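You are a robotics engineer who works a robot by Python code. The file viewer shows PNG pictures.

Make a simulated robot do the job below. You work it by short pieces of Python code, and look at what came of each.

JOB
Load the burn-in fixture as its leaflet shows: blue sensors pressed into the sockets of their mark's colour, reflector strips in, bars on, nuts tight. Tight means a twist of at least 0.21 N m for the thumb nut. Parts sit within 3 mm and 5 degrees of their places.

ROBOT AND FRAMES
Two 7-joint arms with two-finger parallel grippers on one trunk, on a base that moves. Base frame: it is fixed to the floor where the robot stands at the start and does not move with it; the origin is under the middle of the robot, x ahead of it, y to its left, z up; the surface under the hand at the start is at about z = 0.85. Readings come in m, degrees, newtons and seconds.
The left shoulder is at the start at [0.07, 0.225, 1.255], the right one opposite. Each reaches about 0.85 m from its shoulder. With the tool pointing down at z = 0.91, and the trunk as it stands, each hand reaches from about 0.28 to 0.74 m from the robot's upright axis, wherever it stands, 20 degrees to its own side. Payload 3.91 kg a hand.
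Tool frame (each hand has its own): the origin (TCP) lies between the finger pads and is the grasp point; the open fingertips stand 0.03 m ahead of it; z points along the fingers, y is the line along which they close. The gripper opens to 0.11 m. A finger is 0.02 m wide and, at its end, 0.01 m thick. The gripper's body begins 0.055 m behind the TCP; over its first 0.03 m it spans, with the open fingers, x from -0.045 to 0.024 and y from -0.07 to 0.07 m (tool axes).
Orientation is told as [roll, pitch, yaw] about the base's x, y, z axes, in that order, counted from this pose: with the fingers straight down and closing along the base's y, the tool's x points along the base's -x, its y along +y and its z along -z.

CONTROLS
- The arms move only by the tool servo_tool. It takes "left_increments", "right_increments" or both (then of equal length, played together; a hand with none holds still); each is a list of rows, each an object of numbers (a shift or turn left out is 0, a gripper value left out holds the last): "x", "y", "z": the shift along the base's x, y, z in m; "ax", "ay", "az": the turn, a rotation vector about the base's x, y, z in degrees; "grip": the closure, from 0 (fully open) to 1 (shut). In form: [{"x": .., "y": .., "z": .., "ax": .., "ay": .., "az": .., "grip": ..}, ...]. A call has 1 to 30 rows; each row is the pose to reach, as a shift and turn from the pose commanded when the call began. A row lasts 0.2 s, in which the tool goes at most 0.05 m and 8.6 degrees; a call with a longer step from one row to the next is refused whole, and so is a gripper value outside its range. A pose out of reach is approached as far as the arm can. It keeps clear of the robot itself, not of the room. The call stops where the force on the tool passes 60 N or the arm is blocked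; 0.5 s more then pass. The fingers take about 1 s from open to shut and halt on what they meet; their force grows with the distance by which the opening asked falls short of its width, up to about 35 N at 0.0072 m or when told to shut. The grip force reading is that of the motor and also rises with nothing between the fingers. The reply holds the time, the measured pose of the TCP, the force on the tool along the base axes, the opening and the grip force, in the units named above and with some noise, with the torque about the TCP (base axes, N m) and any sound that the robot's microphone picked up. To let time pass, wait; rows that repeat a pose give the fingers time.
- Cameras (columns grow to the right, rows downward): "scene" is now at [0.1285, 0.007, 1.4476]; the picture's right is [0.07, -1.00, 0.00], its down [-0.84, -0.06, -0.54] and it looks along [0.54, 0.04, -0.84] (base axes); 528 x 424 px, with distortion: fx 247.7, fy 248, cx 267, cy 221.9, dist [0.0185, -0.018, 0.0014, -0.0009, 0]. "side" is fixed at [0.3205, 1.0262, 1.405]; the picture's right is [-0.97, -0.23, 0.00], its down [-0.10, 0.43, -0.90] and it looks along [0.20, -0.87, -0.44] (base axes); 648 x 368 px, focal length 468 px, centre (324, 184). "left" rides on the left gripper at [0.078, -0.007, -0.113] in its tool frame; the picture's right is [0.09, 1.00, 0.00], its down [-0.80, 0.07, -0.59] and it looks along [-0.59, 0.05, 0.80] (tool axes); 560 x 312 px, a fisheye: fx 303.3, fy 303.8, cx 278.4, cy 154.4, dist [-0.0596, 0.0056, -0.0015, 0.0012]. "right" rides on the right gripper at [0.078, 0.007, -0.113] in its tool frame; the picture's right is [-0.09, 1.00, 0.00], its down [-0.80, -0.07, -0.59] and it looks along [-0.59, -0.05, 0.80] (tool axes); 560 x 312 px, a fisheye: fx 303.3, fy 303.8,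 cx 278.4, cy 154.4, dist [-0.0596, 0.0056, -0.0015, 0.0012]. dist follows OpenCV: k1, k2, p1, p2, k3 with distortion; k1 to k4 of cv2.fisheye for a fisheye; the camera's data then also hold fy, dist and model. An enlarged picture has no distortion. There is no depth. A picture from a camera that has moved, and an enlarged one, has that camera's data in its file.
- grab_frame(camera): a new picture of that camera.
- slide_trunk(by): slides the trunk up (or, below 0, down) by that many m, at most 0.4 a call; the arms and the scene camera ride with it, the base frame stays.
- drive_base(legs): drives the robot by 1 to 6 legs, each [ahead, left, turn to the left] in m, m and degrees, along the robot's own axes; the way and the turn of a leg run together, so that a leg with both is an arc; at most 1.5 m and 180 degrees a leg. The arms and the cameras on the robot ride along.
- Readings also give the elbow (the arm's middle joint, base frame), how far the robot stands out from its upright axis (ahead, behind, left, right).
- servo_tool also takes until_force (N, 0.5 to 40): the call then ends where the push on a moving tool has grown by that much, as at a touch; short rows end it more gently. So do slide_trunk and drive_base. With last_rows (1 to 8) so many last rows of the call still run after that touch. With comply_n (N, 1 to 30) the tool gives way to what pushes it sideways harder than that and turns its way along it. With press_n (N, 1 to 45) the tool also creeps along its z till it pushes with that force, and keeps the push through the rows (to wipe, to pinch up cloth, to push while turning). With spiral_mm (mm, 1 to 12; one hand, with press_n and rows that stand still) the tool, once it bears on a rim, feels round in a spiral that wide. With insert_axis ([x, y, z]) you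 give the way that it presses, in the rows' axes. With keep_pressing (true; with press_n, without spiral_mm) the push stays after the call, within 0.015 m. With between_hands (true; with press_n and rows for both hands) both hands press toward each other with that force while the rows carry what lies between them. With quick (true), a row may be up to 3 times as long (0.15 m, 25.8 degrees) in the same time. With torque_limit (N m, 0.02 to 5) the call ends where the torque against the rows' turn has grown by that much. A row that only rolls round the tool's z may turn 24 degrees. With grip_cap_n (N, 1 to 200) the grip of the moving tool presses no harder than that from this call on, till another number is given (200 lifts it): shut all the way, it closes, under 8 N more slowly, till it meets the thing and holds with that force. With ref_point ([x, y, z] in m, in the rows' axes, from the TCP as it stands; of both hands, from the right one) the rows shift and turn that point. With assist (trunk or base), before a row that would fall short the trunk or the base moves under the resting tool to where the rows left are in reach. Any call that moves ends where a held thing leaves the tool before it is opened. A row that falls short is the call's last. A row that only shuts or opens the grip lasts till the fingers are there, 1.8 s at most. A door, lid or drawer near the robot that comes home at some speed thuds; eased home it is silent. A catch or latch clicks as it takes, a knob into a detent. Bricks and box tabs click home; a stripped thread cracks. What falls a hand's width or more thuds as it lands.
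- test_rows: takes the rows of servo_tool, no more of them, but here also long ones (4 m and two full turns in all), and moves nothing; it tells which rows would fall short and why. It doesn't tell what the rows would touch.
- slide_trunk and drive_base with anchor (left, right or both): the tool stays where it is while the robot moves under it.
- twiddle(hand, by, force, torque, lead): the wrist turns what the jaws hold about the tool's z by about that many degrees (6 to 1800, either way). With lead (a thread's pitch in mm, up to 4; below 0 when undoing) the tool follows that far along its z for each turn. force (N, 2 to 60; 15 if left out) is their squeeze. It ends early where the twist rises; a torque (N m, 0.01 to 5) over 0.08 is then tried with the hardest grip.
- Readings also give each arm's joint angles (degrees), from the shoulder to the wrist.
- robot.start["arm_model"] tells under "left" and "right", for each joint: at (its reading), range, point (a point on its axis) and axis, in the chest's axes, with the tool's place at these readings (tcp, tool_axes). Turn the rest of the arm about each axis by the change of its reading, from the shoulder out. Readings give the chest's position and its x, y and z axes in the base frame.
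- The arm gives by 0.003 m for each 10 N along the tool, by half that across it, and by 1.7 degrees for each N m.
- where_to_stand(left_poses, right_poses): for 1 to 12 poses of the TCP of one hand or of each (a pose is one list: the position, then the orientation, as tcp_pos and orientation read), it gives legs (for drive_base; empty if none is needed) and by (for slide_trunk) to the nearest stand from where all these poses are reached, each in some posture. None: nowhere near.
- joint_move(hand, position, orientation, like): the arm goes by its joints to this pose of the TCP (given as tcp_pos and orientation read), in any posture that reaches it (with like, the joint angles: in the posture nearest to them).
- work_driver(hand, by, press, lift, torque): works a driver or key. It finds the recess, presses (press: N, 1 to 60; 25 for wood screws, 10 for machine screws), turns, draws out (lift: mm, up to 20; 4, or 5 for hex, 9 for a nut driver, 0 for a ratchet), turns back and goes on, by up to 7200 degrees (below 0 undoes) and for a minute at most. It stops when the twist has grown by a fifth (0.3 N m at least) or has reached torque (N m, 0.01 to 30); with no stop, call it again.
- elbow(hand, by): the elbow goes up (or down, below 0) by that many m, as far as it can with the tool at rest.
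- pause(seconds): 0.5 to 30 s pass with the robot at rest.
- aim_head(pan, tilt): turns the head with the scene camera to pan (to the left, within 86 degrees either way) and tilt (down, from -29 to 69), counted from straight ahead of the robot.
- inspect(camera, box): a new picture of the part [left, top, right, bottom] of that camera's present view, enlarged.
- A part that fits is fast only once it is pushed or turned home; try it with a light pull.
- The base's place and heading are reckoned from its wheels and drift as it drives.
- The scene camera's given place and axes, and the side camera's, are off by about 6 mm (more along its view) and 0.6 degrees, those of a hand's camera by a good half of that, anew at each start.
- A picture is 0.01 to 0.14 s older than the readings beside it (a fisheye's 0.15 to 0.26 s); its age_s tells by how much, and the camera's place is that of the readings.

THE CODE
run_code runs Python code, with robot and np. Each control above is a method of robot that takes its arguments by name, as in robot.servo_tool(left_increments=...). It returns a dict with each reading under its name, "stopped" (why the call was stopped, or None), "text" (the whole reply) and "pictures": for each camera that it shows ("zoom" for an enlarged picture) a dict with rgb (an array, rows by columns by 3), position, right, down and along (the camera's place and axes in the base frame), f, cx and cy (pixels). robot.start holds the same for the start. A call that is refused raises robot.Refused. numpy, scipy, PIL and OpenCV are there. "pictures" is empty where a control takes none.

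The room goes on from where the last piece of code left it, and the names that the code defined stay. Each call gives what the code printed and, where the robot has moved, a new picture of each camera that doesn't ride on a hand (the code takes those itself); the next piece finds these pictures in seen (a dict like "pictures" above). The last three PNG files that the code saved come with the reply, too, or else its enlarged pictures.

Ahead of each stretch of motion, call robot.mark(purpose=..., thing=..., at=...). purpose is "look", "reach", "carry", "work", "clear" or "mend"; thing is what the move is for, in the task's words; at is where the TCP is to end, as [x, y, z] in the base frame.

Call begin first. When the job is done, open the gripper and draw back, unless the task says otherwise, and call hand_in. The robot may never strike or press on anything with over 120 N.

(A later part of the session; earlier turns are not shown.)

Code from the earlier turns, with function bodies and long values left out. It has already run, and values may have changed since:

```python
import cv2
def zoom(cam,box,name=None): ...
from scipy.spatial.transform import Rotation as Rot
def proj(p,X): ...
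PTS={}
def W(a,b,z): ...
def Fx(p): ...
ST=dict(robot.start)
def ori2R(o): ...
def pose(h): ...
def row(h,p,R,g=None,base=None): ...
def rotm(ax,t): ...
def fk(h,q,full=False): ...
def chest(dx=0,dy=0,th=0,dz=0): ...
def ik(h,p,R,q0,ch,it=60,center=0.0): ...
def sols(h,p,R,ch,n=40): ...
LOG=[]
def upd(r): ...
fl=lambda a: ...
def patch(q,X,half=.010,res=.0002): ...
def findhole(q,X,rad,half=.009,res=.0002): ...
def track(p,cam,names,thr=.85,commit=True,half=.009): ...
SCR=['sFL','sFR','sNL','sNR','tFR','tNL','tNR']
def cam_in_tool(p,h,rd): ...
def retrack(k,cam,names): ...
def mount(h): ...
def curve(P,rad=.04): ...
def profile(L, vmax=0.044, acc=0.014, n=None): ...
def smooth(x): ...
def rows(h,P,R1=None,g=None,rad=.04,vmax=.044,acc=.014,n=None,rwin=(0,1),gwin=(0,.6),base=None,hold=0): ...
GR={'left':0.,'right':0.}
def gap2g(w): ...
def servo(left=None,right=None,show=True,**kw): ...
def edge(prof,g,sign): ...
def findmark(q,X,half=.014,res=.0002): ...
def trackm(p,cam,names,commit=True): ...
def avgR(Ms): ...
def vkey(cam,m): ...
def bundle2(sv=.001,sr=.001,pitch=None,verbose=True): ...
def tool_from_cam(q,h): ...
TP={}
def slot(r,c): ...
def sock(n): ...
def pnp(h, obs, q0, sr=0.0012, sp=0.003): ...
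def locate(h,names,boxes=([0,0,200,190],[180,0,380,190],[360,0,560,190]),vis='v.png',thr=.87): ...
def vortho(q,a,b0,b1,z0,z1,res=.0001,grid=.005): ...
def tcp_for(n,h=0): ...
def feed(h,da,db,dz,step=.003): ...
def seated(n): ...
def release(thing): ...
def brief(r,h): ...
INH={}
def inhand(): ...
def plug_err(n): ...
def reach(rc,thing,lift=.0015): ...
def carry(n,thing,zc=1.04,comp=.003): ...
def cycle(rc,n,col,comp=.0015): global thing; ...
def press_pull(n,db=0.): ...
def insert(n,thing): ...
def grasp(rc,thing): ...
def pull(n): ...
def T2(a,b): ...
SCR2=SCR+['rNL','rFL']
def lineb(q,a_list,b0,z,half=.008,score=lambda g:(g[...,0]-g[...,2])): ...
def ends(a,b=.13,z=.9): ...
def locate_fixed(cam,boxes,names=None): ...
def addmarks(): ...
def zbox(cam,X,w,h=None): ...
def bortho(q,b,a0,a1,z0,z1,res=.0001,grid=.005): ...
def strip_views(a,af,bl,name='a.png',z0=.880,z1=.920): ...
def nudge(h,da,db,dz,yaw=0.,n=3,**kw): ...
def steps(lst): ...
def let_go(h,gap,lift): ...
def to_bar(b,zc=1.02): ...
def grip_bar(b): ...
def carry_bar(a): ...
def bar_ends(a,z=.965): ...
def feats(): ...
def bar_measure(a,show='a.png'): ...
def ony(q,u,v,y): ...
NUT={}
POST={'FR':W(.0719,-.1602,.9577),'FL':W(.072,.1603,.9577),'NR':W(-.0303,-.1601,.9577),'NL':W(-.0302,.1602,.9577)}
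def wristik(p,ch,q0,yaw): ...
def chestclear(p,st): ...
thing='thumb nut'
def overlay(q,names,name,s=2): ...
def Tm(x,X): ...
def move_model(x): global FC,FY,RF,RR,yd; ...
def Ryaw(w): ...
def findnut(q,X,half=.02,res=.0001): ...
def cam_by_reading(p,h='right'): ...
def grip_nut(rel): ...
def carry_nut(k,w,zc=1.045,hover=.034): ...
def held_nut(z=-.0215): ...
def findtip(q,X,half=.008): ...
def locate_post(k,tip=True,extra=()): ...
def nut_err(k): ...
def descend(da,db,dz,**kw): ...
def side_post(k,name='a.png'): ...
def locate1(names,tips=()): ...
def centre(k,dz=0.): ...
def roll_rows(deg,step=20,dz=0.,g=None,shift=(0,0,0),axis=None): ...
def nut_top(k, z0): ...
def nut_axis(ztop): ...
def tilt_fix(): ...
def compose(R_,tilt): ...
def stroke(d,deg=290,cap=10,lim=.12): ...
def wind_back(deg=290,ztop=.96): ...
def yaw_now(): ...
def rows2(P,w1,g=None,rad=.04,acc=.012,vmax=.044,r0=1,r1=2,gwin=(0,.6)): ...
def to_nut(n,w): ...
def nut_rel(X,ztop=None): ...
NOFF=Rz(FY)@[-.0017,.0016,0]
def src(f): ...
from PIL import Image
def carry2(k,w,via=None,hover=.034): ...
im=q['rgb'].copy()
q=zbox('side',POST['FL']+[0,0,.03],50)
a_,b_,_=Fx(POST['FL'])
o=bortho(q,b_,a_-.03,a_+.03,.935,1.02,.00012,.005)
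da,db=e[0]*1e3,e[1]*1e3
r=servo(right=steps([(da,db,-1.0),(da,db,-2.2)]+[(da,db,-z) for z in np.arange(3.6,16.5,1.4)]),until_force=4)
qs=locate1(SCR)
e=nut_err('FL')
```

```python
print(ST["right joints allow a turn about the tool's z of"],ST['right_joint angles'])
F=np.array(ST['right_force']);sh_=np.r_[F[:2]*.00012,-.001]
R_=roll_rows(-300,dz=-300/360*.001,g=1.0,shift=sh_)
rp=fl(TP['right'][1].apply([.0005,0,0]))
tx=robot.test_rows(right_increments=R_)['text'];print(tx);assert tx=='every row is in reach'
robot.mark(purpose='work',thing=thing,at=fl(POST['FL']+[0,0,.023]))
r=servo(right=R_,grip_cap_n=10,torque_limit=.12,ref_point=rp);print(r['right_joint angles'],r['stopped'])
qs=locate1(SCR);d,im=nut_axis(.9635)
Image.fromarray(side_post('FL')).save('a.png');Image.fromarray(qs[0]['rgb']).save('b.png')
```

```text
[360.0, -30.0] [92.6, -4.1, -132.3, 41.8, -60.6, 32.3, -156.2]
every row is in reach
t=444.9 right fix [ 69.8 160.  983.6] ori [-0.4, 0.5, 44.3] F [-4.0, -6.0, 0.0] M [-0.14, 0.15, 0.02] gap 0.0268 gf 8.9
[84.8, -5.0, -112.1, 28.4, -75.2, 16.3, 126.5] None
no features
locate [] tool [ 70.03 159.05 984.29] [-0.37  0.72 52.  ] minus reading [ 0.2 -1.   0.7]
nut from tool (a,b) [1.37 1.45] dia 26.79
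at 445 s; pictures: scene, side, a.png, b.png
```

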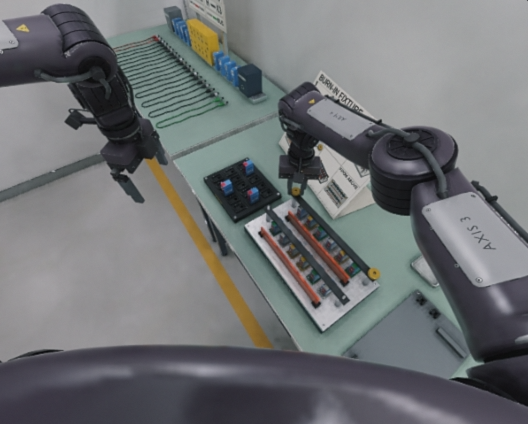

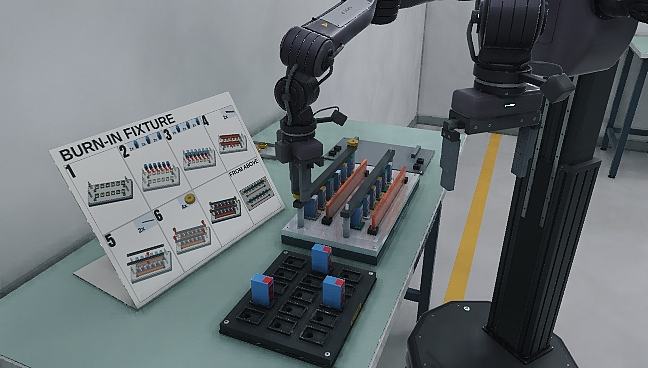

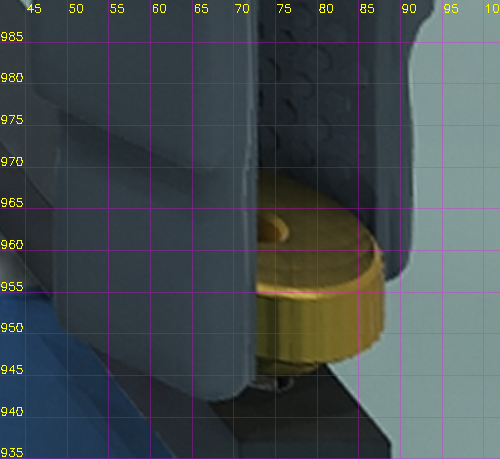

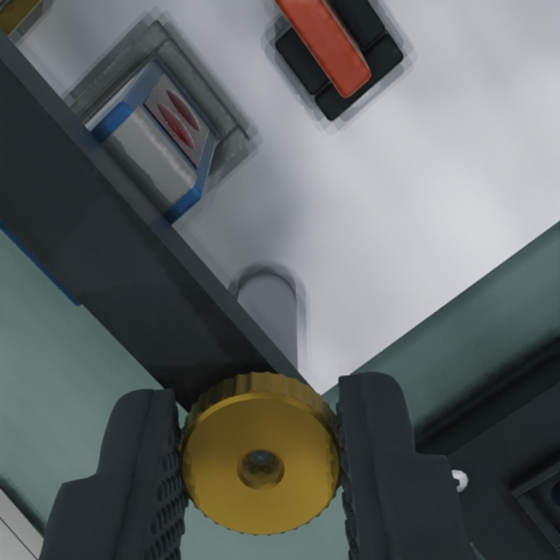

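```python
d=wind_back(295,.9628);brief(LOG[-1]|{'text':''},'right');print(ST['right_joint angles'])
Image.fromarray(side_post('FL')).save('a.png')
print('axis error',np.round((Fx(POST['FL'])-Fx(TP['right'][0]))[:2]*1e3,2))
```

```text
locate ['sFL', 'tFR'] tool [ 72.55 159.24 982.34] [ -0.27   0.36 -12.86] minus reading [-0.2 -1.4 -1.1]
nut from tool (a,b) [0.38 0.71] dia 27.89
t=450.0 right fix [ 72.8 160.6 983.4] ori [-0.3, 0.3, -20.6] F [0.7, -1.1, -0.1] M [0.03, -0.02, 0.0] gap 0.0368 gf 0.0
    ['']
[93.3, -4.0, -134.1, 43.1, -58.5, 33.4, -149.5]
axis error [-0.55  1.06]
at 450 s; pictures: scene, side, a.png
```

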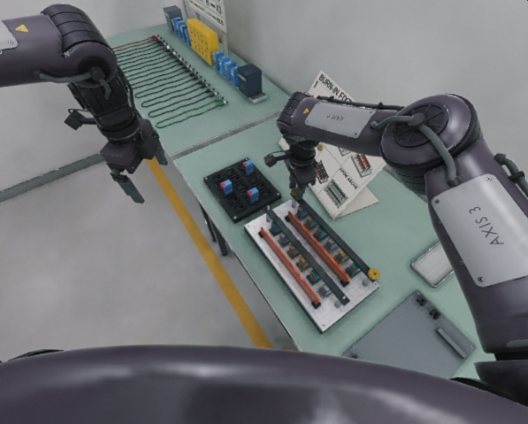

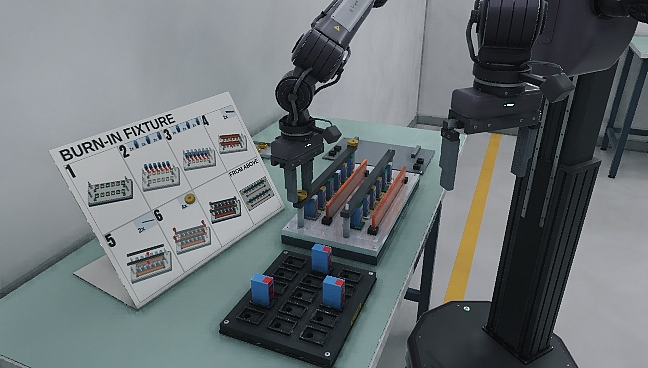

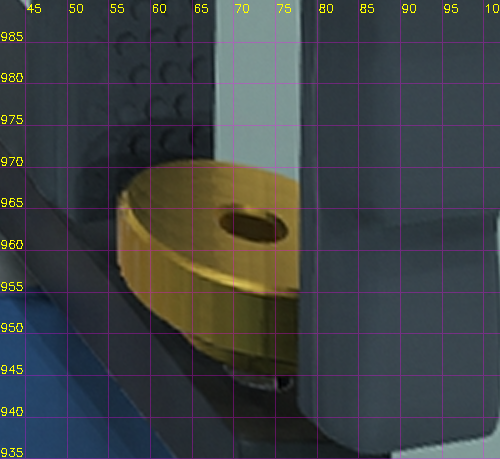

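```python
def axis_d(k,d):
    e=(POST[k]-TP['right'][0])*[1,1,0];return (e+d)/2
def run_down(k,d,zt,n,deg=300):
    for i in range(n):
        r=stroke(axis_d(k,d)*.8,deg=deg)
        if r['stopped']: return r,None,zt
        zt-=deg/360*.001
        if i==n-1: return r,None,zt
        d=wind_back(deg,zt)
r,d,zt=run_down('FL',d,.9631,3)
print(zt,r['stopped'])
Image.fromarray(side_post('FL')).save('a.png')
```

```text
t=455.1 right fix [ 72.9 162.5 983. ] ori [-0.6, 0.4, 39.1] F [-1.4, -3.6, -0.8] M [-0.05, 0.02, 0.02] gap 0.0266 gf 6.7
[85.9, -4.8, -114.9, 30.2, -73.8, 18.5, 133.8]
locate ['sFL', 'tFR'] tool [ 71.62 159.44 982.76] [ -0.3    0.25 -12.73] minus reading [-1.5 -2.6 -0.5]
nut from tool (a,b) [0.32 0.83] dia 27.77
t=465.6 right fix [ 72.6 161.4 980.6] ori [-0.4, 0.5, 38.7] F [-2.5, -3.5, 0.0] M [-0.12, 0.09, 0.01] gap 0.0266 gf 6.4
[85.0, -5.4, -113.8, 28.1, -74.4, 17.8, 132.6]
locate ['sFL', 'tFR'] tool [ 73.85 161.62 983.14] [ -0.39  -0.05 -12.96] minus reading [ 0.8 -0.7  0.9]
nut from tool (a,b) [ 0.55 -1.73] dia 28.11
t=475.1 right fix [ 72.3 161.5 980.4] ori [-0.4, 0.0, 39.2] F [-1.0, -1.1, -0.1] M [0.0, 0.07, 0.03] gap 0.0271 gf 7.0
[85.1, -4.1, -112.0, 30.3, -74.5, 15.5, 132.8]
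0.9605999999999999 None
at 475 s; pictures: scene, side, a.png
```

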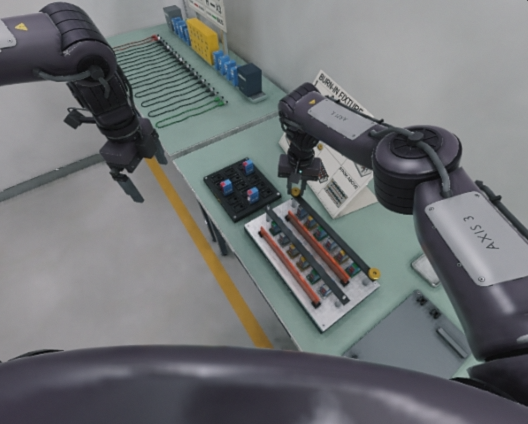

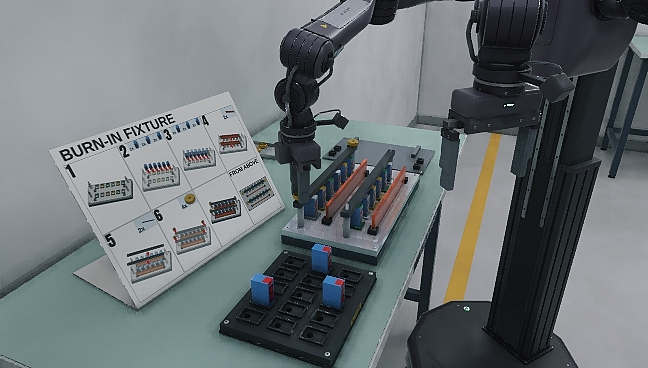

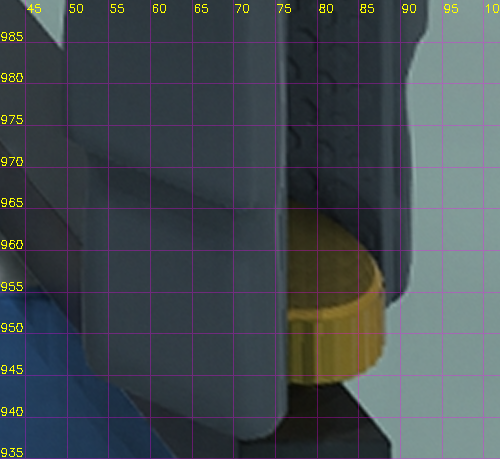

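```python
d=wind_back(305,zt)
r,d,zt=run_down('FL',d,zt,1,deg=305)
print(zt,r['stopped'],ST["right joints allow a turn about the tool's z of"])
Image.fromarray(side_post('FL')).save('a.png')
```

```text
locate ['sFL', 'tFR'] tool [ 72.83 160.04 981.1 ] [-0.37  0.15 -7.86] minus reading [ 0.1 -1.8  0.3]
nut from tool (a,b) [-0.2   0.32] dia 27.73
t=485.8 right fix [ 72.1 161.1 979.4] ori [-0.3, 0.4, 49.6] F [1.1, -1.2, -0.5] M [-0.03, -0.03, 0.0] gap 0.0273 gf 7.8
    ['stopped in row 20 (right hand): the torque grew by the amount asked; the commanded pose is now the measured one']
[85.6, -5.0, -114.7, 29.4, -73.8, 18.7, 122.9]
0.9605999999999999 stopped in row 20 (right hand): the torque grew by the amount asked; the commanded pose is now the measured one [70.0, -320.0]
at 486 s; pictures: scene, side, a.png
```

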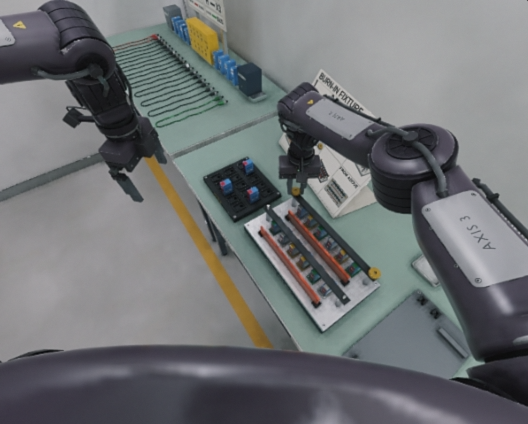

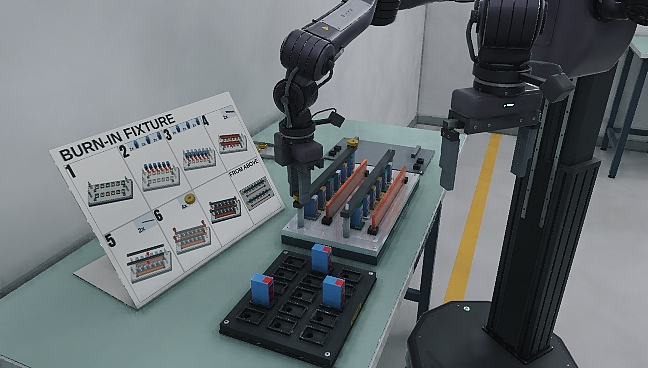

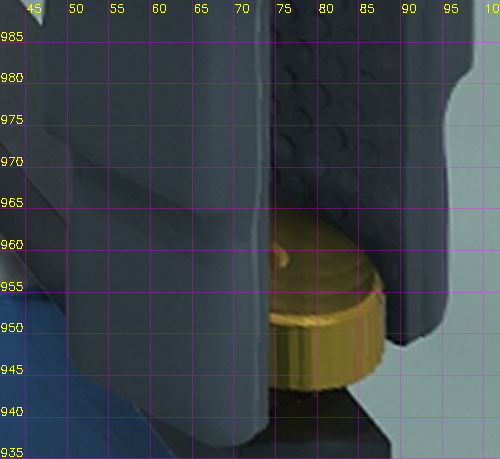

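```python
def tighten():
    servo(right=[dict(grip=1.0)],grip_cap_n=200)
    r=upd(robot.twiddle(hand='right',by=60,lead=1.0,torque=0.28,force=30));brief(r,'right');print(r['right_joint angles'])
    locate1(SCR);return r
r=tighten()
Image.fromarray(side_post('FL')).save('a.png')
```

```text
t=486.5 right fix [ 72.1 161.1 979.5] ori [-0.3, 0.3, 49.6] F [0.8, -1.9, -1.0] M [-0.21, -0.13, 0.02] gap 0.0263 gf 33.1
t=497.8 right fix [ 73.4 161.4 979.8] ori [-0.4, -0.3, 32.6] F [0.3, 0.8, -0.3] M [0.02, -0.02, 0.0] gap 0.0416 gf 0.1
    ['fingers rolled: 11.0', 'strokes: 2', 'stopped: the twist at the wrist rose to the torque asked for']
[84.2, -3.7, -107.4, 29.3, -76.1, 11.2, 137.2]
locate ['tFR'] tool [ 72.17 161.46 980.06] [-0.31 -0.21 40.35] minus reading [-1.2  0.   0.3]
at 498 s; pictures: scene, side, a.png
```

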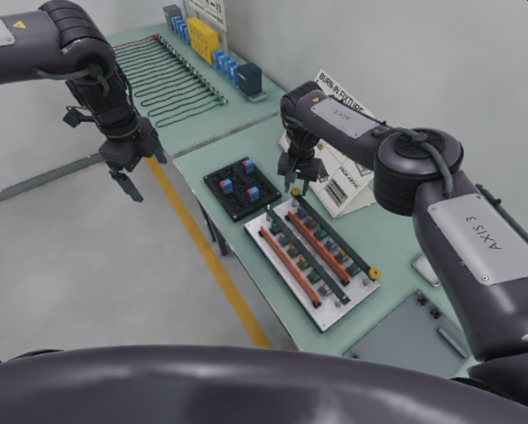

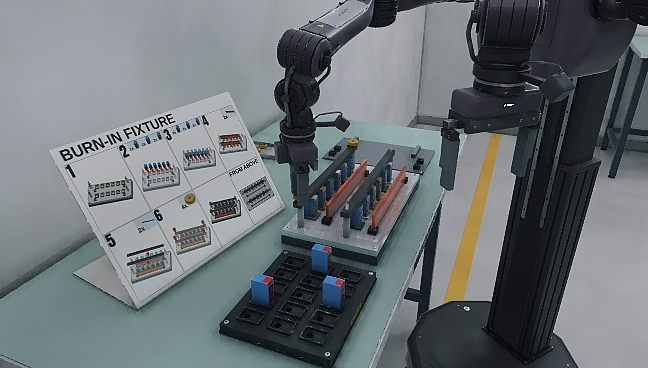

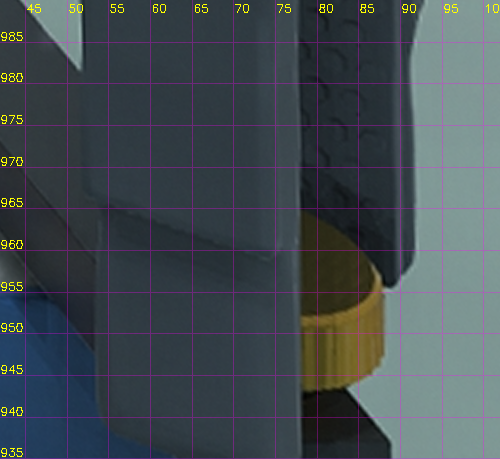

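```python
a=zoom('side',[150,170,250,265]);Image.fromarray(a['rgb']).save('a.png')
a=zoom('side',[200,130,300,225]);Image.fromarray(a['rgb']).save('b.png')
a=zoom('side',[40,80,300,320]);Image.fromarray(a['rgb']).save('c.png')
```

```text
at 498 s; pictures: a.png, b.png, c.png
```

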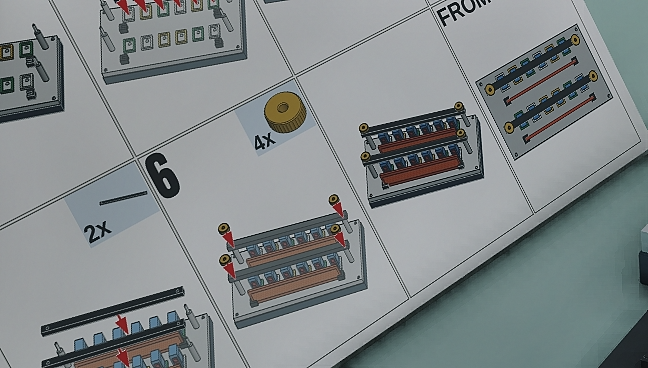

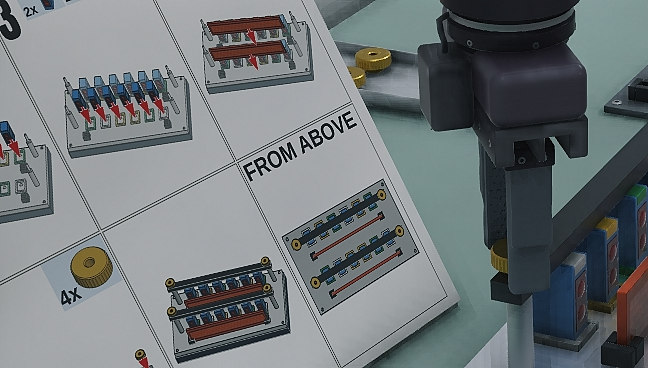

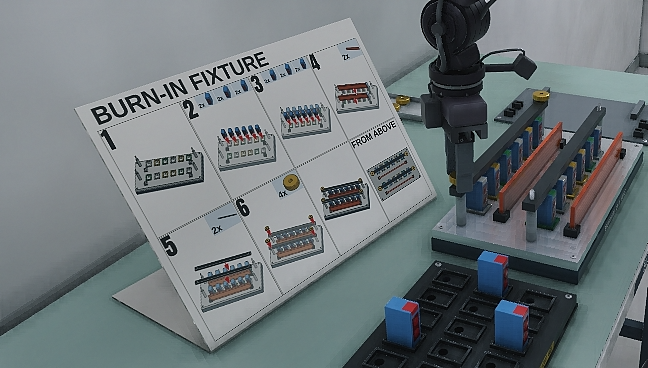

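```python
def rows3(P,w1,g=None,rad=.04,acc=.012,vmax=.044,r0=2,r1=3,gwin=(0,.6),mx=12.):
    p0,Ra=TP['right'];dy=w1-yaw_now();tl=tilt_fix()
    pts,s=curve([p0]+list(P),rad);L=s[-1];k=len(profile(L,vmax,acc))
    while True:
        m=k-r0-r1
        if m>=3:
            v=np.minimum(1,np.minimum(np.arange(m)+1,m-np.arange(m))/2.5);w=np.r_[np.zeros(r0),np.cumsum(v)/v.sum(),np.ones(r1)]
            if abs(dy)*np.diff(w).max()<mx: break
        k+=1
    f=profile(L,vmax,acc,k);out=[];g0=GR['right']
    for i in range(k):
        p=np.array([np.interp(f[i]*L,s,pts[:,j]) for j in range(3)]);d=p-p0;tt=(i+1)/k
        rv=np.degrees((Rot.from_rotvec(np.radians([0,0,dy*w[i]]))*Rot.from_rotvec(np.radians(tl)*tt)).as_rotvec())
        if abs(dy*w[i])>179.9 and rv[2]*dy<0: rv=rv*(1-360/np.linalg.norm(rv))
        x=dict(zip(('x','y','z','ax','ay','az'),fl(np.r_[d,rv])))
        if g is not None: x['grip']=float(g0+(g-g0)*np.clip((tt-gwin[0])/(gwin[1]-gwin[0]),0,1))
        out.append(x)
    return out
print(yaw_now())
GR['right']=gap2g(ST['right_finger_gap'])
def plan_nut(n,w,via=None,mx=12.):
    t=NUT[n]+NOFF;t[2]=.889;tt=t+[0,0,.027];p0=TP['right'][0]
    P=[np.r_[p0[:2],1.035]]+([via] if via is not None else [])+[np.r_[tt[:2],1.0],tt]
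    R_=rows3(P,w,g=gap2g(.039),rad=[.028]+([.12] if via is not None else [])+[.06],mx=mx,gwin=(.2,.6))
    tx=robot.test_rows(right_increments=R_[:30])['text'];print(len(R_),tx);return R_,t,tx
R_,t,tx=plan_nut('n2',266,W(.13,-.06,1.04))
for x in R_: print({k:round(v,3) for k,v in x.items()})
```

```text
40.351574109692095
26 every row is in reach
{'x': 0.0, 'y': 0.0, 'z': 0.006, 'ax': 0.006, 'ay': 0.013, 'az': 0.0, 'grip': 0.622}
{'x': 0.0, 'y': 0.0, 'z': 0.02, 'ax': 0.011, 'ay': 0.026, 'az': 0.0, 'grip': 0.622}
{'x': 0.0, 'y': -0.003, 'z': 0.041, 'ax': 0.015, 'ay': 0.04, 'az': 4.653, 'grip': 0.622}
{'x': 0.003, 'y': -0.027, 'z': 0.056, 'ax': 0.016, 'ay': 0.055, 'az': 13.958, 'grip': 0.622}
{'x': 0.007, 'y': -0.057, 'z': 0.056, 'ax': 0.013, 'ay': 0.071, 'az': 25.589, 'grip': 0.622}
{'x': 0.011, 'y': -0.087, 'z': 0.057, 'ax': 0.007, 'ay': 0.087, 'az': 37.22, 'grip': 0.624}
{'x': 0.014, 'y': -0.117, 'z': 0.057, 'ax': -0.003, 'ay': 0.103, 'az': 48.852, 'grip': 0.626}
{'x': 0.02, 'y': -0.146, 'z': 0.058, 'ax': -0.015, 'ay': 0.118, 'az': 60.483, 'grip': 0.628}
{'x': 0.027, 'y': -0.175, 'z': 0.058, 'ax': -0.031, 'ay': 0.133, 'az': 72.114, 'grip': 0.63}
{'x': 0.038, 'y': -0.203, 'z': 0.057, 'ax': -0.051, 'ay': 0.147, 'az': 83.746, 'grip': 0.633}
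{'x': 0.052, 'y': -0.23, 'z': 0.055, 'ax': -0.074, 'ay': 0.16, 'az': 95.377, 'grip': 0.635}
{'x': 0.068, 'y': -0.255, 'z': 0.053, 'ax': -0.101, 'ay': 0.171, 'az': 107.008, 'grip': 0.637}
{'x': 0.086, 'y': -0.279, 'z': 0.05, 'ax': -0.132, 'ay': 0.179, 'az': 118.64, 'grip': 0.64}
{'x': 0.106, 'y': -0.301, 'z': 0.047, 'ax': -0.168, 'ay': 0.185, 'az': 130.271, 'grip': 0.642}
{'x': 0.128, 'y': -0.322, 'z': 0.043, 'ax': -0.208, 'ay': 0.187, 'az': 141.902, 'grip': 0.644}
{'x': 0.149, 'y': -0.342, 'z': 0.04, 'ax': -0.253, 'ay': 0.185, 'az': 153.534, 'grip': 0.645}
{'x': 0.171, 'y': -0.363, 'z': 0.036, 'ax': -0.303, 'ay': 0.178, 'az': 165.165, 'grip': 0.645}
{'x': 0.193, 'y': -0.384, 'z': 0.033, 'ax': -0.36, 'ay': 0.164, 'az': 176.796, 'grip': 0.645}
{'x': 0.214, 'y': -0.404, 'z': 0.029, 'ax': -0.422, 'ay': 0.143, 'az': 188.428, 'grip': 0.645}
{'x': 0.236, 'y': -0.425, 'z': 0.025, 'ax': -0.492, 'ay': 0.113, 'az': 200.059, 'grip': 0.645}
{'x': 0.256, 'y': -0.443, 'z': 0.012, 'ax': -0.57, 'ay': 0.071, 'az': 211.69, 'grip': 0.645}
{'x': 0.267, 'y': -0.454, 'z': -0.012, 'ax': -0.644, 'ay': 0.028, 'az': 220.995, 'grip': 0.645}
{'x': 0.27, 'y': -0.457, 'z': -0.035, 'ax': -0.7, 'ay': 0.002, 'az': 225.647, 'grip': 0.645}
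{'x': 0.271, 'y': -0.457, 'z': -0.051, 'ax': -0.73, 'ay': 0.002, 'az': 225.647, 'grip': 0.645}
{'x': 0.271, 'y': -0.457, 'z': -0.061, 'ax': -0.76, 'ay': 0.002, 'az': 225.647, 'grip': 0.645}
{'x': 0.271, 'y': -0.457, 'z': -0.064, 'ax': -0.791, 'ay': 0.002, 'az': 225.647, 'grip': 0.645}
at 498 s; pictures: scene, side
```

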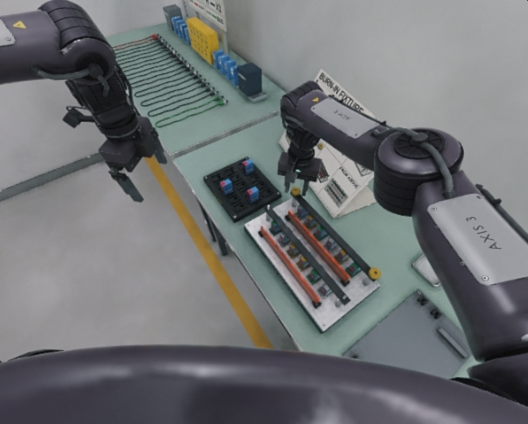

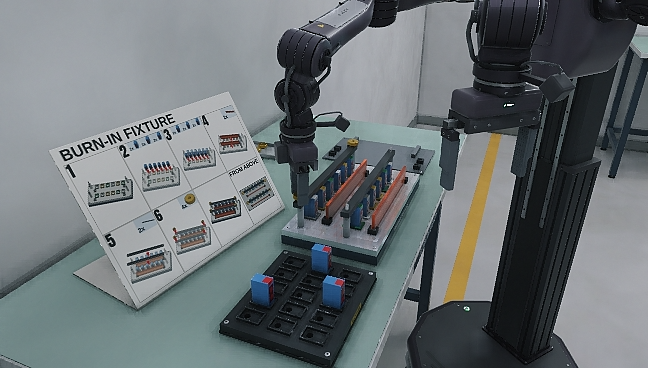

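```python
robot.mark(purpose='reach',thing=thing,at=fl(t))
try:
    r=servo(right=R_)
except robot.Refused as ex:
    print('refused',ex)
else:
    print(r['right_joint angles'],r['stopped'])
    c,rel,q,im=nut_rel(NUT['n2']+NOFF,.8672)
    Image.fromarray(im).resize((600,600)).save('a.png')
    p=robot.grab_frame(camera='right')['pictures']['right'];Image.fromarray(p['rgb']).resize((1120,624)).save('b.png')
```

```text
refused row 4 steps farther than a row can; nothing moved
at 498 s; pictures: scene, side
```

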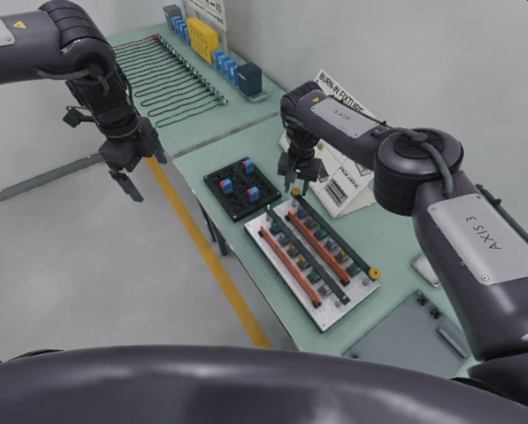

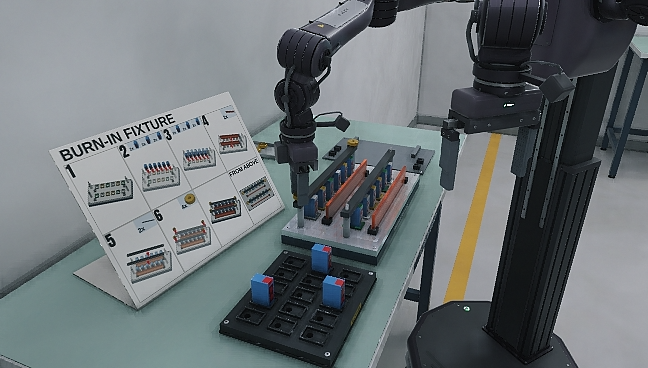

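```python
def plan_nut(n,w,via=None,mx=8.55,r0=0,r1=2):
    t=NUT[n]+NOFF;t[2]=.889;tt=t+[0,0,.027];p0=TP['right'][0]
    P=[np.r_[p0[:2],1.035]]+([via] if via is not None else [])+[np.r_[tt[:2],1.0],tt]
    R_=rows3(P,w,g=gap2g(.039),rad=[.028]+([.12] if via is not None else [])+[.06],mx=mx,gwin=(.2,.6),r0=r0,r1=r1)
    tx=robot.test_rows(right_increments=R_[:30])['text'];print(len(R_),tx);return R_,t,tx
R_,t,tx=plan_nut('n2',264,W(.13,-.06,1.04))
assert len(R_)<=30 and tx=='every row is in reach'
robot.mark(purpose='reach',thing=thing,at=fl(t))
r=servo(right=R_)
print(r['right_joint angles'],r['stopped'])
c,rel,q,im=nut_rel(NUT['n2']+NOFF,.8672)
Image.fromarray(im).resize((600,600)).save('a.png')
p=robot.grab_frame(camera='right')['pictures']['right'];Image.fromarray(p['rgb']).resize((1120,624)).save('b.png')
```

```text
30 every row is in reach
t=504.9 right fix [ 402.  -254.1  918.2] ori [0.2, -0.4, -103.5] F [0.9, 0.0, 0.7] M [0.02, -0.03, 0.02] gap 0.0392 gf 0.1
[83.0, 52.7, -125.4, 41.8, -56.9, 25.6, -123.6] None
nut in tool (ahead,left,up) [  0.82  -1.51 -50.8 ] dia 7.96 28.06 hole-rim [-0.13 -0.07 -0.  ] at [ 400.6 -254.5  867.2]
at 505 s; pictures: scene, side, a.png, b.png
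```

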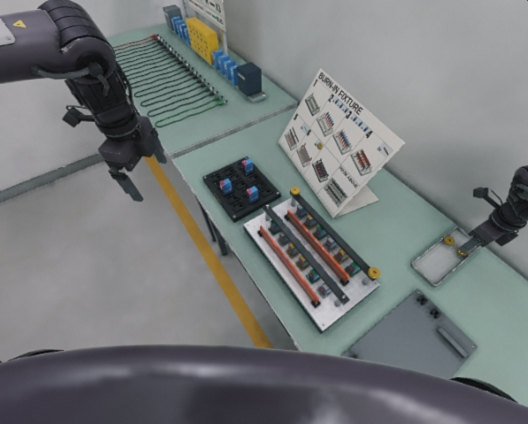

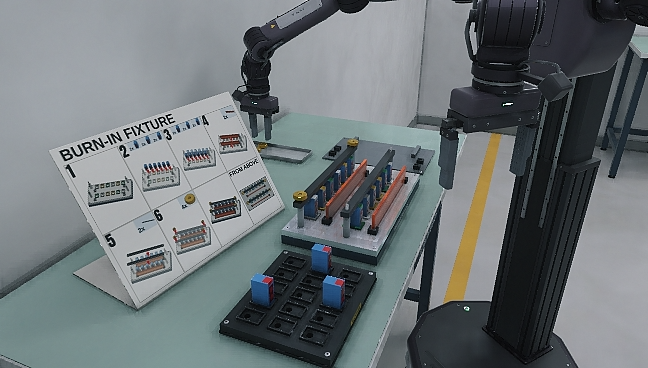

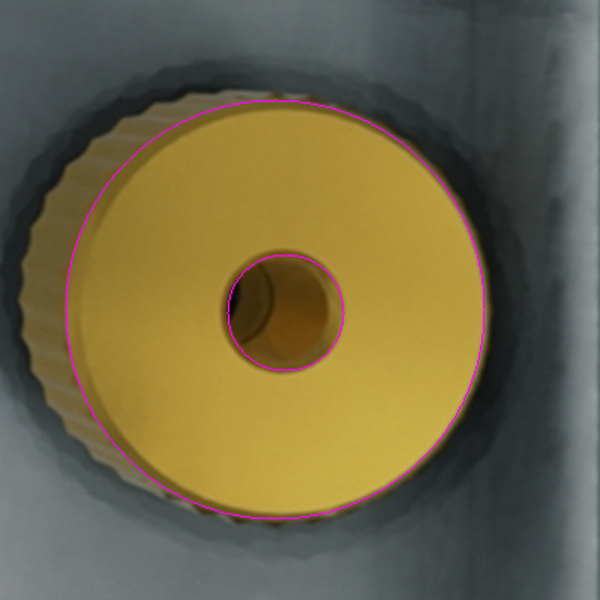

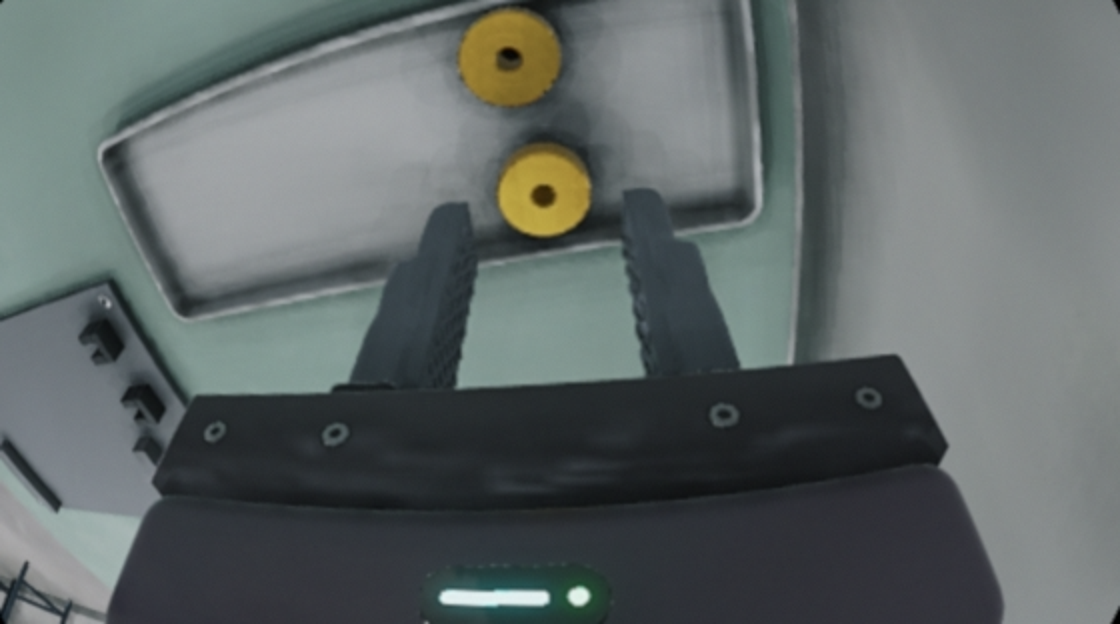

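```python
t=c.copy();t[2]=.8882
r=servo(right=rows('right',[t+[0,0,.014],t],Ryaw(265),base=TP['right'],rad=.01,acc=.007))
c2,rel,q,im=nut_rel(c,.8672)
print(np.round(Fx(TP['right'][0])*1e3,1))
p=robot.grab_frame(camera='right')['pictures']['right'];Image.fromarray(p['rgb']).resize((1120,624)).save('b.png')
```

```text
t=506.3 right fix [ 400.8 -255.2  888.8] ori [0.1, -0.2, -102.5] F [0.4, 0.7, 0.4] M [0.03, -0.01, -0.04] gap 0.0392 gf 0.1
nut in tool (ahead,left,up) [ -0.36   0.25 -20.92] dia 7.9 27.82 hole-rim [-0.28 -0.08  0.  ] at [ 400.8 -254.5  867.2]
[ 400.5 -254.9  888.1]
at 506 s; pictures: scene, side, b.png
```

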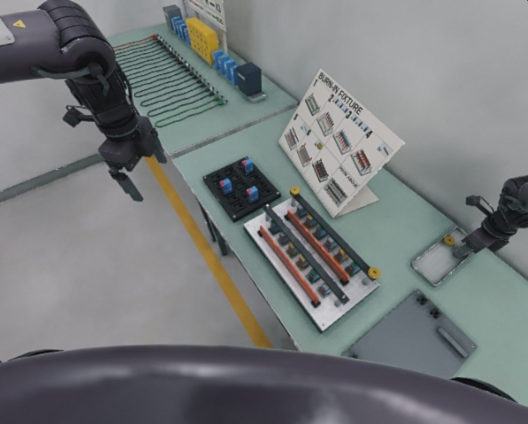

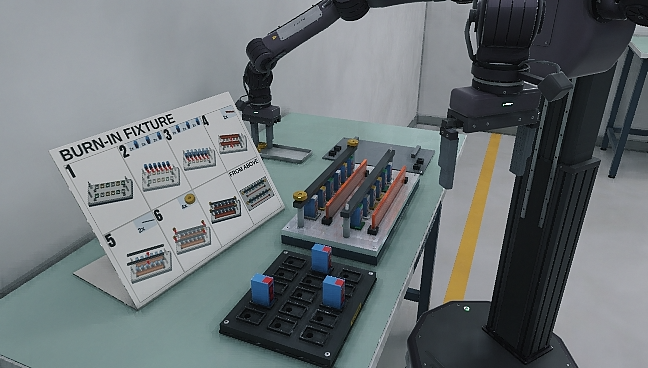

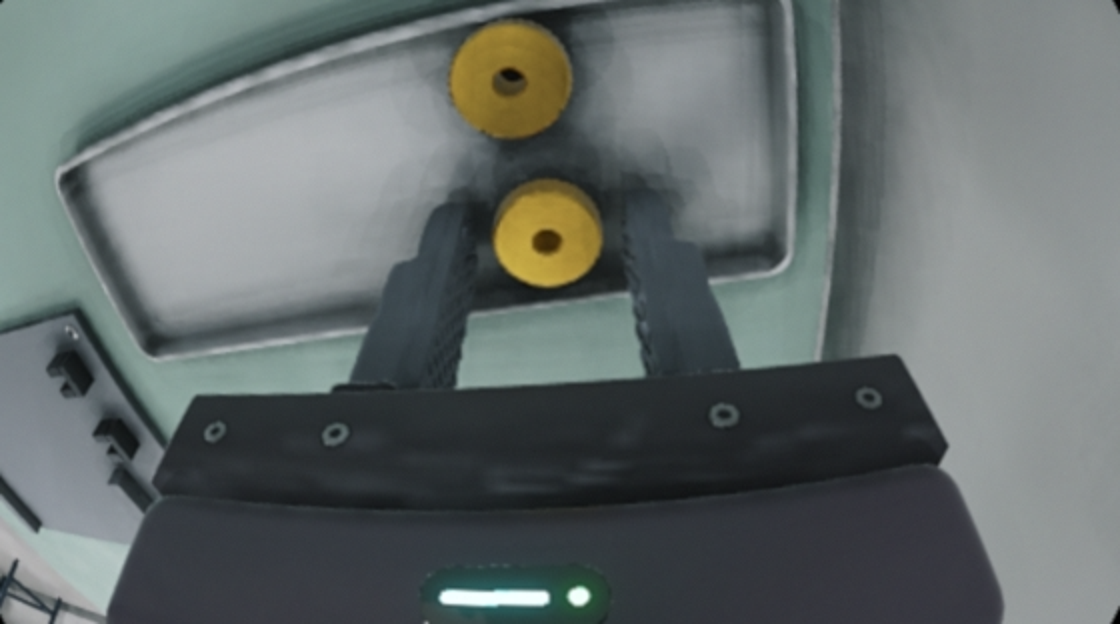

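```python
r=servo(right=[dict(grip=1.0)],grip_cap_n=15)
zz=-(.5*(ST['right_tcp_pos'][2]+TP['right'][0][2])-.8672)
im=held_nut(zz);print(zz)
Image.fromarray(im).resize((600,600)).save('c.png')
assert .026<ST['right_finger_gap']<.029
def carry3(k,w,via=None,hover=.036,r0=6):
    t=POST[k]-Ryaw(w).apply(INH['nut'])+[0,0,.0145];tt=t+[0,0,hover];p0=TP['right'][0]
    P=[np.r_[p0[:2],1.03]]+([via] if via is not None else [])+[np.r_[tt[:2],1.047],tt]
    R_=rows3(P,w,rad=[.09]+([.12] if via is not None else [])+[.035],r0=r0,r1=2,mx=8.4)
    tx=robot.test_rows(right_increments=R_)['text'];print(len(R_),tx);assert tx=='every row is in reach'
    robot.mark(purpose='carry',thing=thing,at=fl(t))
    r=servo(right=R_);print(r['right_joint angles']);return r
r=carry3('NL',352)
qs=locate1(SCR,tips=['NL']);print('err',np.round(nut_err('NL')*1e3,2))
p=robot.grab_frame(camera='right')['pictures']['right'];Image.fromarray(p['rgb']).resize((1120,624)).save('b.png')
q=qs[0];im=q['rgb'].copy()
for X_ in [POST['NL'],POST['NL']-[0,0,.0122]]:
    u=proj(q,X_)[0];cv2.drawMarker(im,(int(round(u[0])),int(round(u[1]))),(255,0,255),cv2.MARKER_CROSS,10,1)
Image.fromarray(im[280:420,200:380]).resize((900,700),Image.BICUBIC).save('a.png')
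```

```text
t=507.9 right fix [ 401.  -254.5  886.5] ori [-0.3, -0.1, -102.5] F [-0.7, 0.4, -0.7] M [-0.03, 0.02, -0.01] gap 0.0272 gf 13.0
held nut top [  0.06  -0.1  -20.11] by rim [ -0.66  -0.01 -20.11] dia 7.95 27.9
-0.020108200201814808
21 every row is in reach
t=513.2 right fix [ -29.3  159.3 1029.1] ori [0.2, -0.2, -16.2] F [0.7, -0.3, -0.7] M [-0.01, 0.01, 0.0] gap 0.0272 gf 13.3
[98.4, -2.4, -117.2, 60.2, -69.4, 20.3, -145.0]
locate ['NL', 'tFR'] tool [ -31.49  159.4  1029.49] [ 0.12 -0.08 -8.43] minus reading [-2.2  0.1  0.4]
err [  1.19   0.84 -37.18]
at 513 s; pictures: scene, side, c.png, b.png, a.png
```

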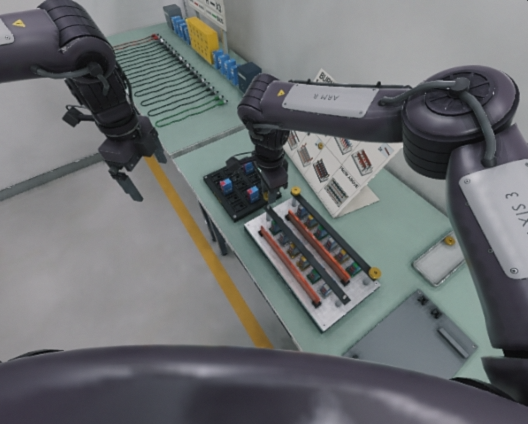

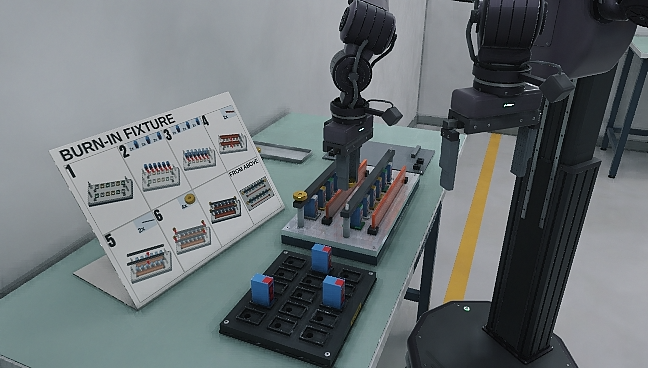

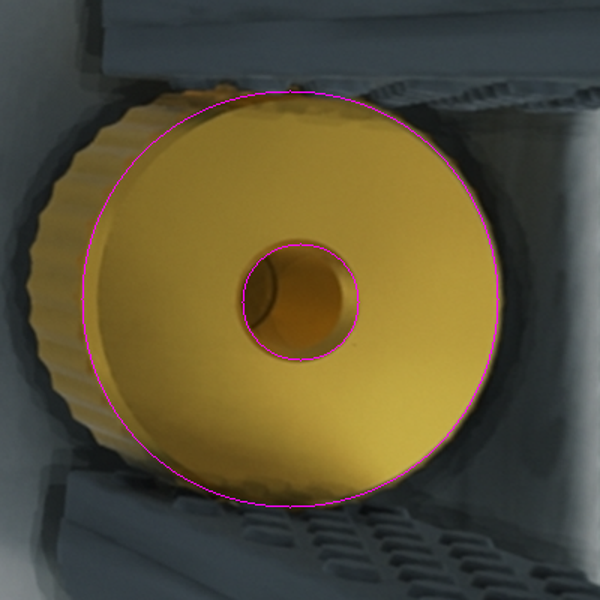

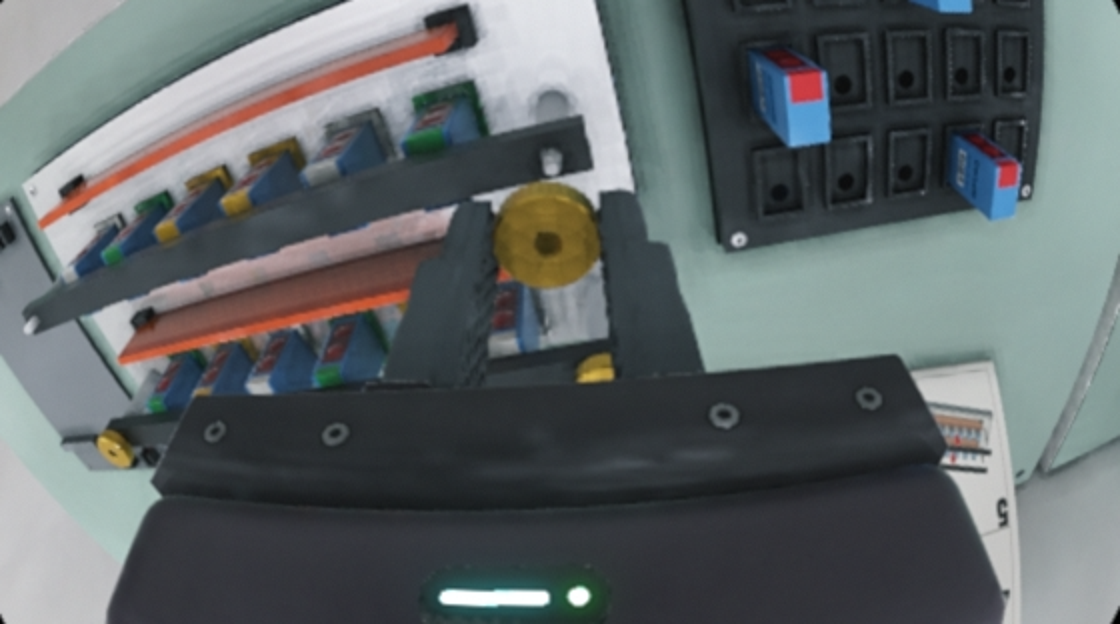

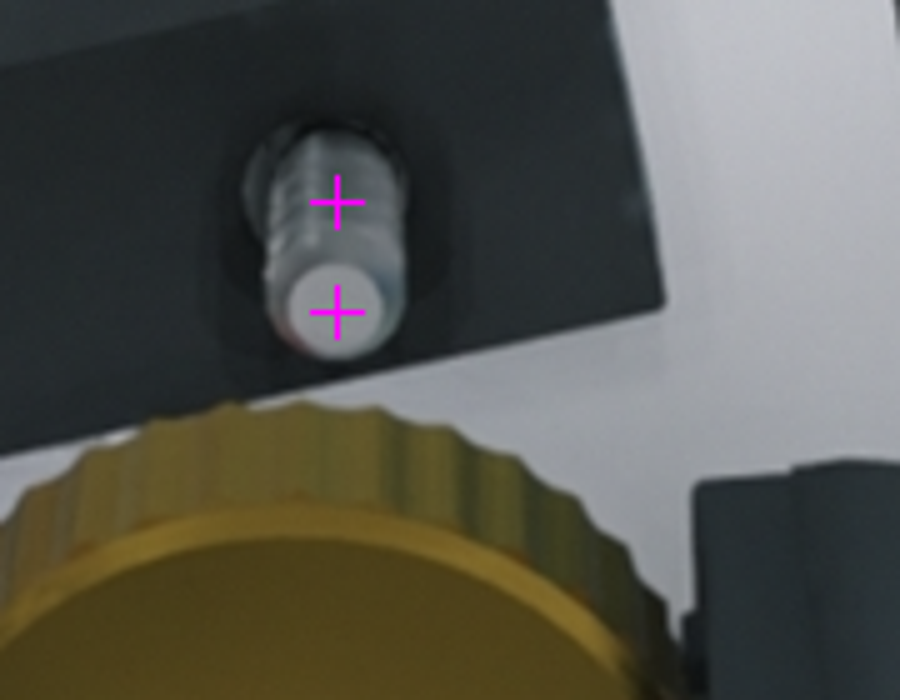

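```python
qs,f=locate_post('NL');e1=nut_err('NL');print(np.round(e1*1e3,2))
qs=locate1(SCR,tips=['NL']);e=nut_err('NL')
r=descend(e[0],e[1],e[2]+.005)
qs,_=locate_post('NL',tip=False);e1=nut_err('NL');print('err',np.round(e1*1e3,2))
qs=locate1(SCR);e=nut_err('NL');print('err',np.round(e*1e3,2))
Image.fromarray(side_post('NL')).save('a.png')
q=qs[0];im=q['rgb'].copy()
for X_ in [POST['NL'],POST['NL']-[0,0,.0122]]:
    u=proj(q,X_)[0];cv2.drawMarker(im,(int(round(u[0])),int(round(u[1]))),(255,0,255),cv2.MARKER_CROSS,10,1)
Image.fromarray(im[280:420,200:380]).resize((900,700),Image.BICUBIC).save('b.png')
```

```text
locate right n 3 bad [] sd [0.46 0.41 0.6 ] tool [ -31.48  159.33 1029.29] [ 0.12 -0.11 -8.42] minus reading [-2.2  0.   0.2]
tip seen at [-30.33 160.21 957.7 ] ncc 0.86 model [-30.2 160.2 957.7]
[  1.17   0.91 -36.98]
locate ['NL', 'tFR'] tool [ -31.49  159.4  1029.48] [ 0.12 -0.09 -8.43] minus reading [-2.2  0.1  0.4]
t=514.6 right fix [-29.  160.6 996.4] ori [0.1, -0.2, -16.3] F [-0.1, 0.5, -0.6] M [-0.03, -0.02, -0.01] gap 0.0272 gf 13.6
locate right n 3 bad [] sd [0.35 0.35 0.47] tool [-28.92 158.39 996.76] [ 0.21 -0.11 -8.39] minus reading [ 0.1 -2.2  0.4]
err [-1.41  1.8  -4.45]
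locate ['tFR'] tool [-28.96 158.37 996.98] [ 0.21 -0.1  -8.41] minus reading [ 0.1 -2.3  0.6]
err [-1.37  1.82 -4.67]
at 515 s; pictures: scene, side, a.png, b.png
```

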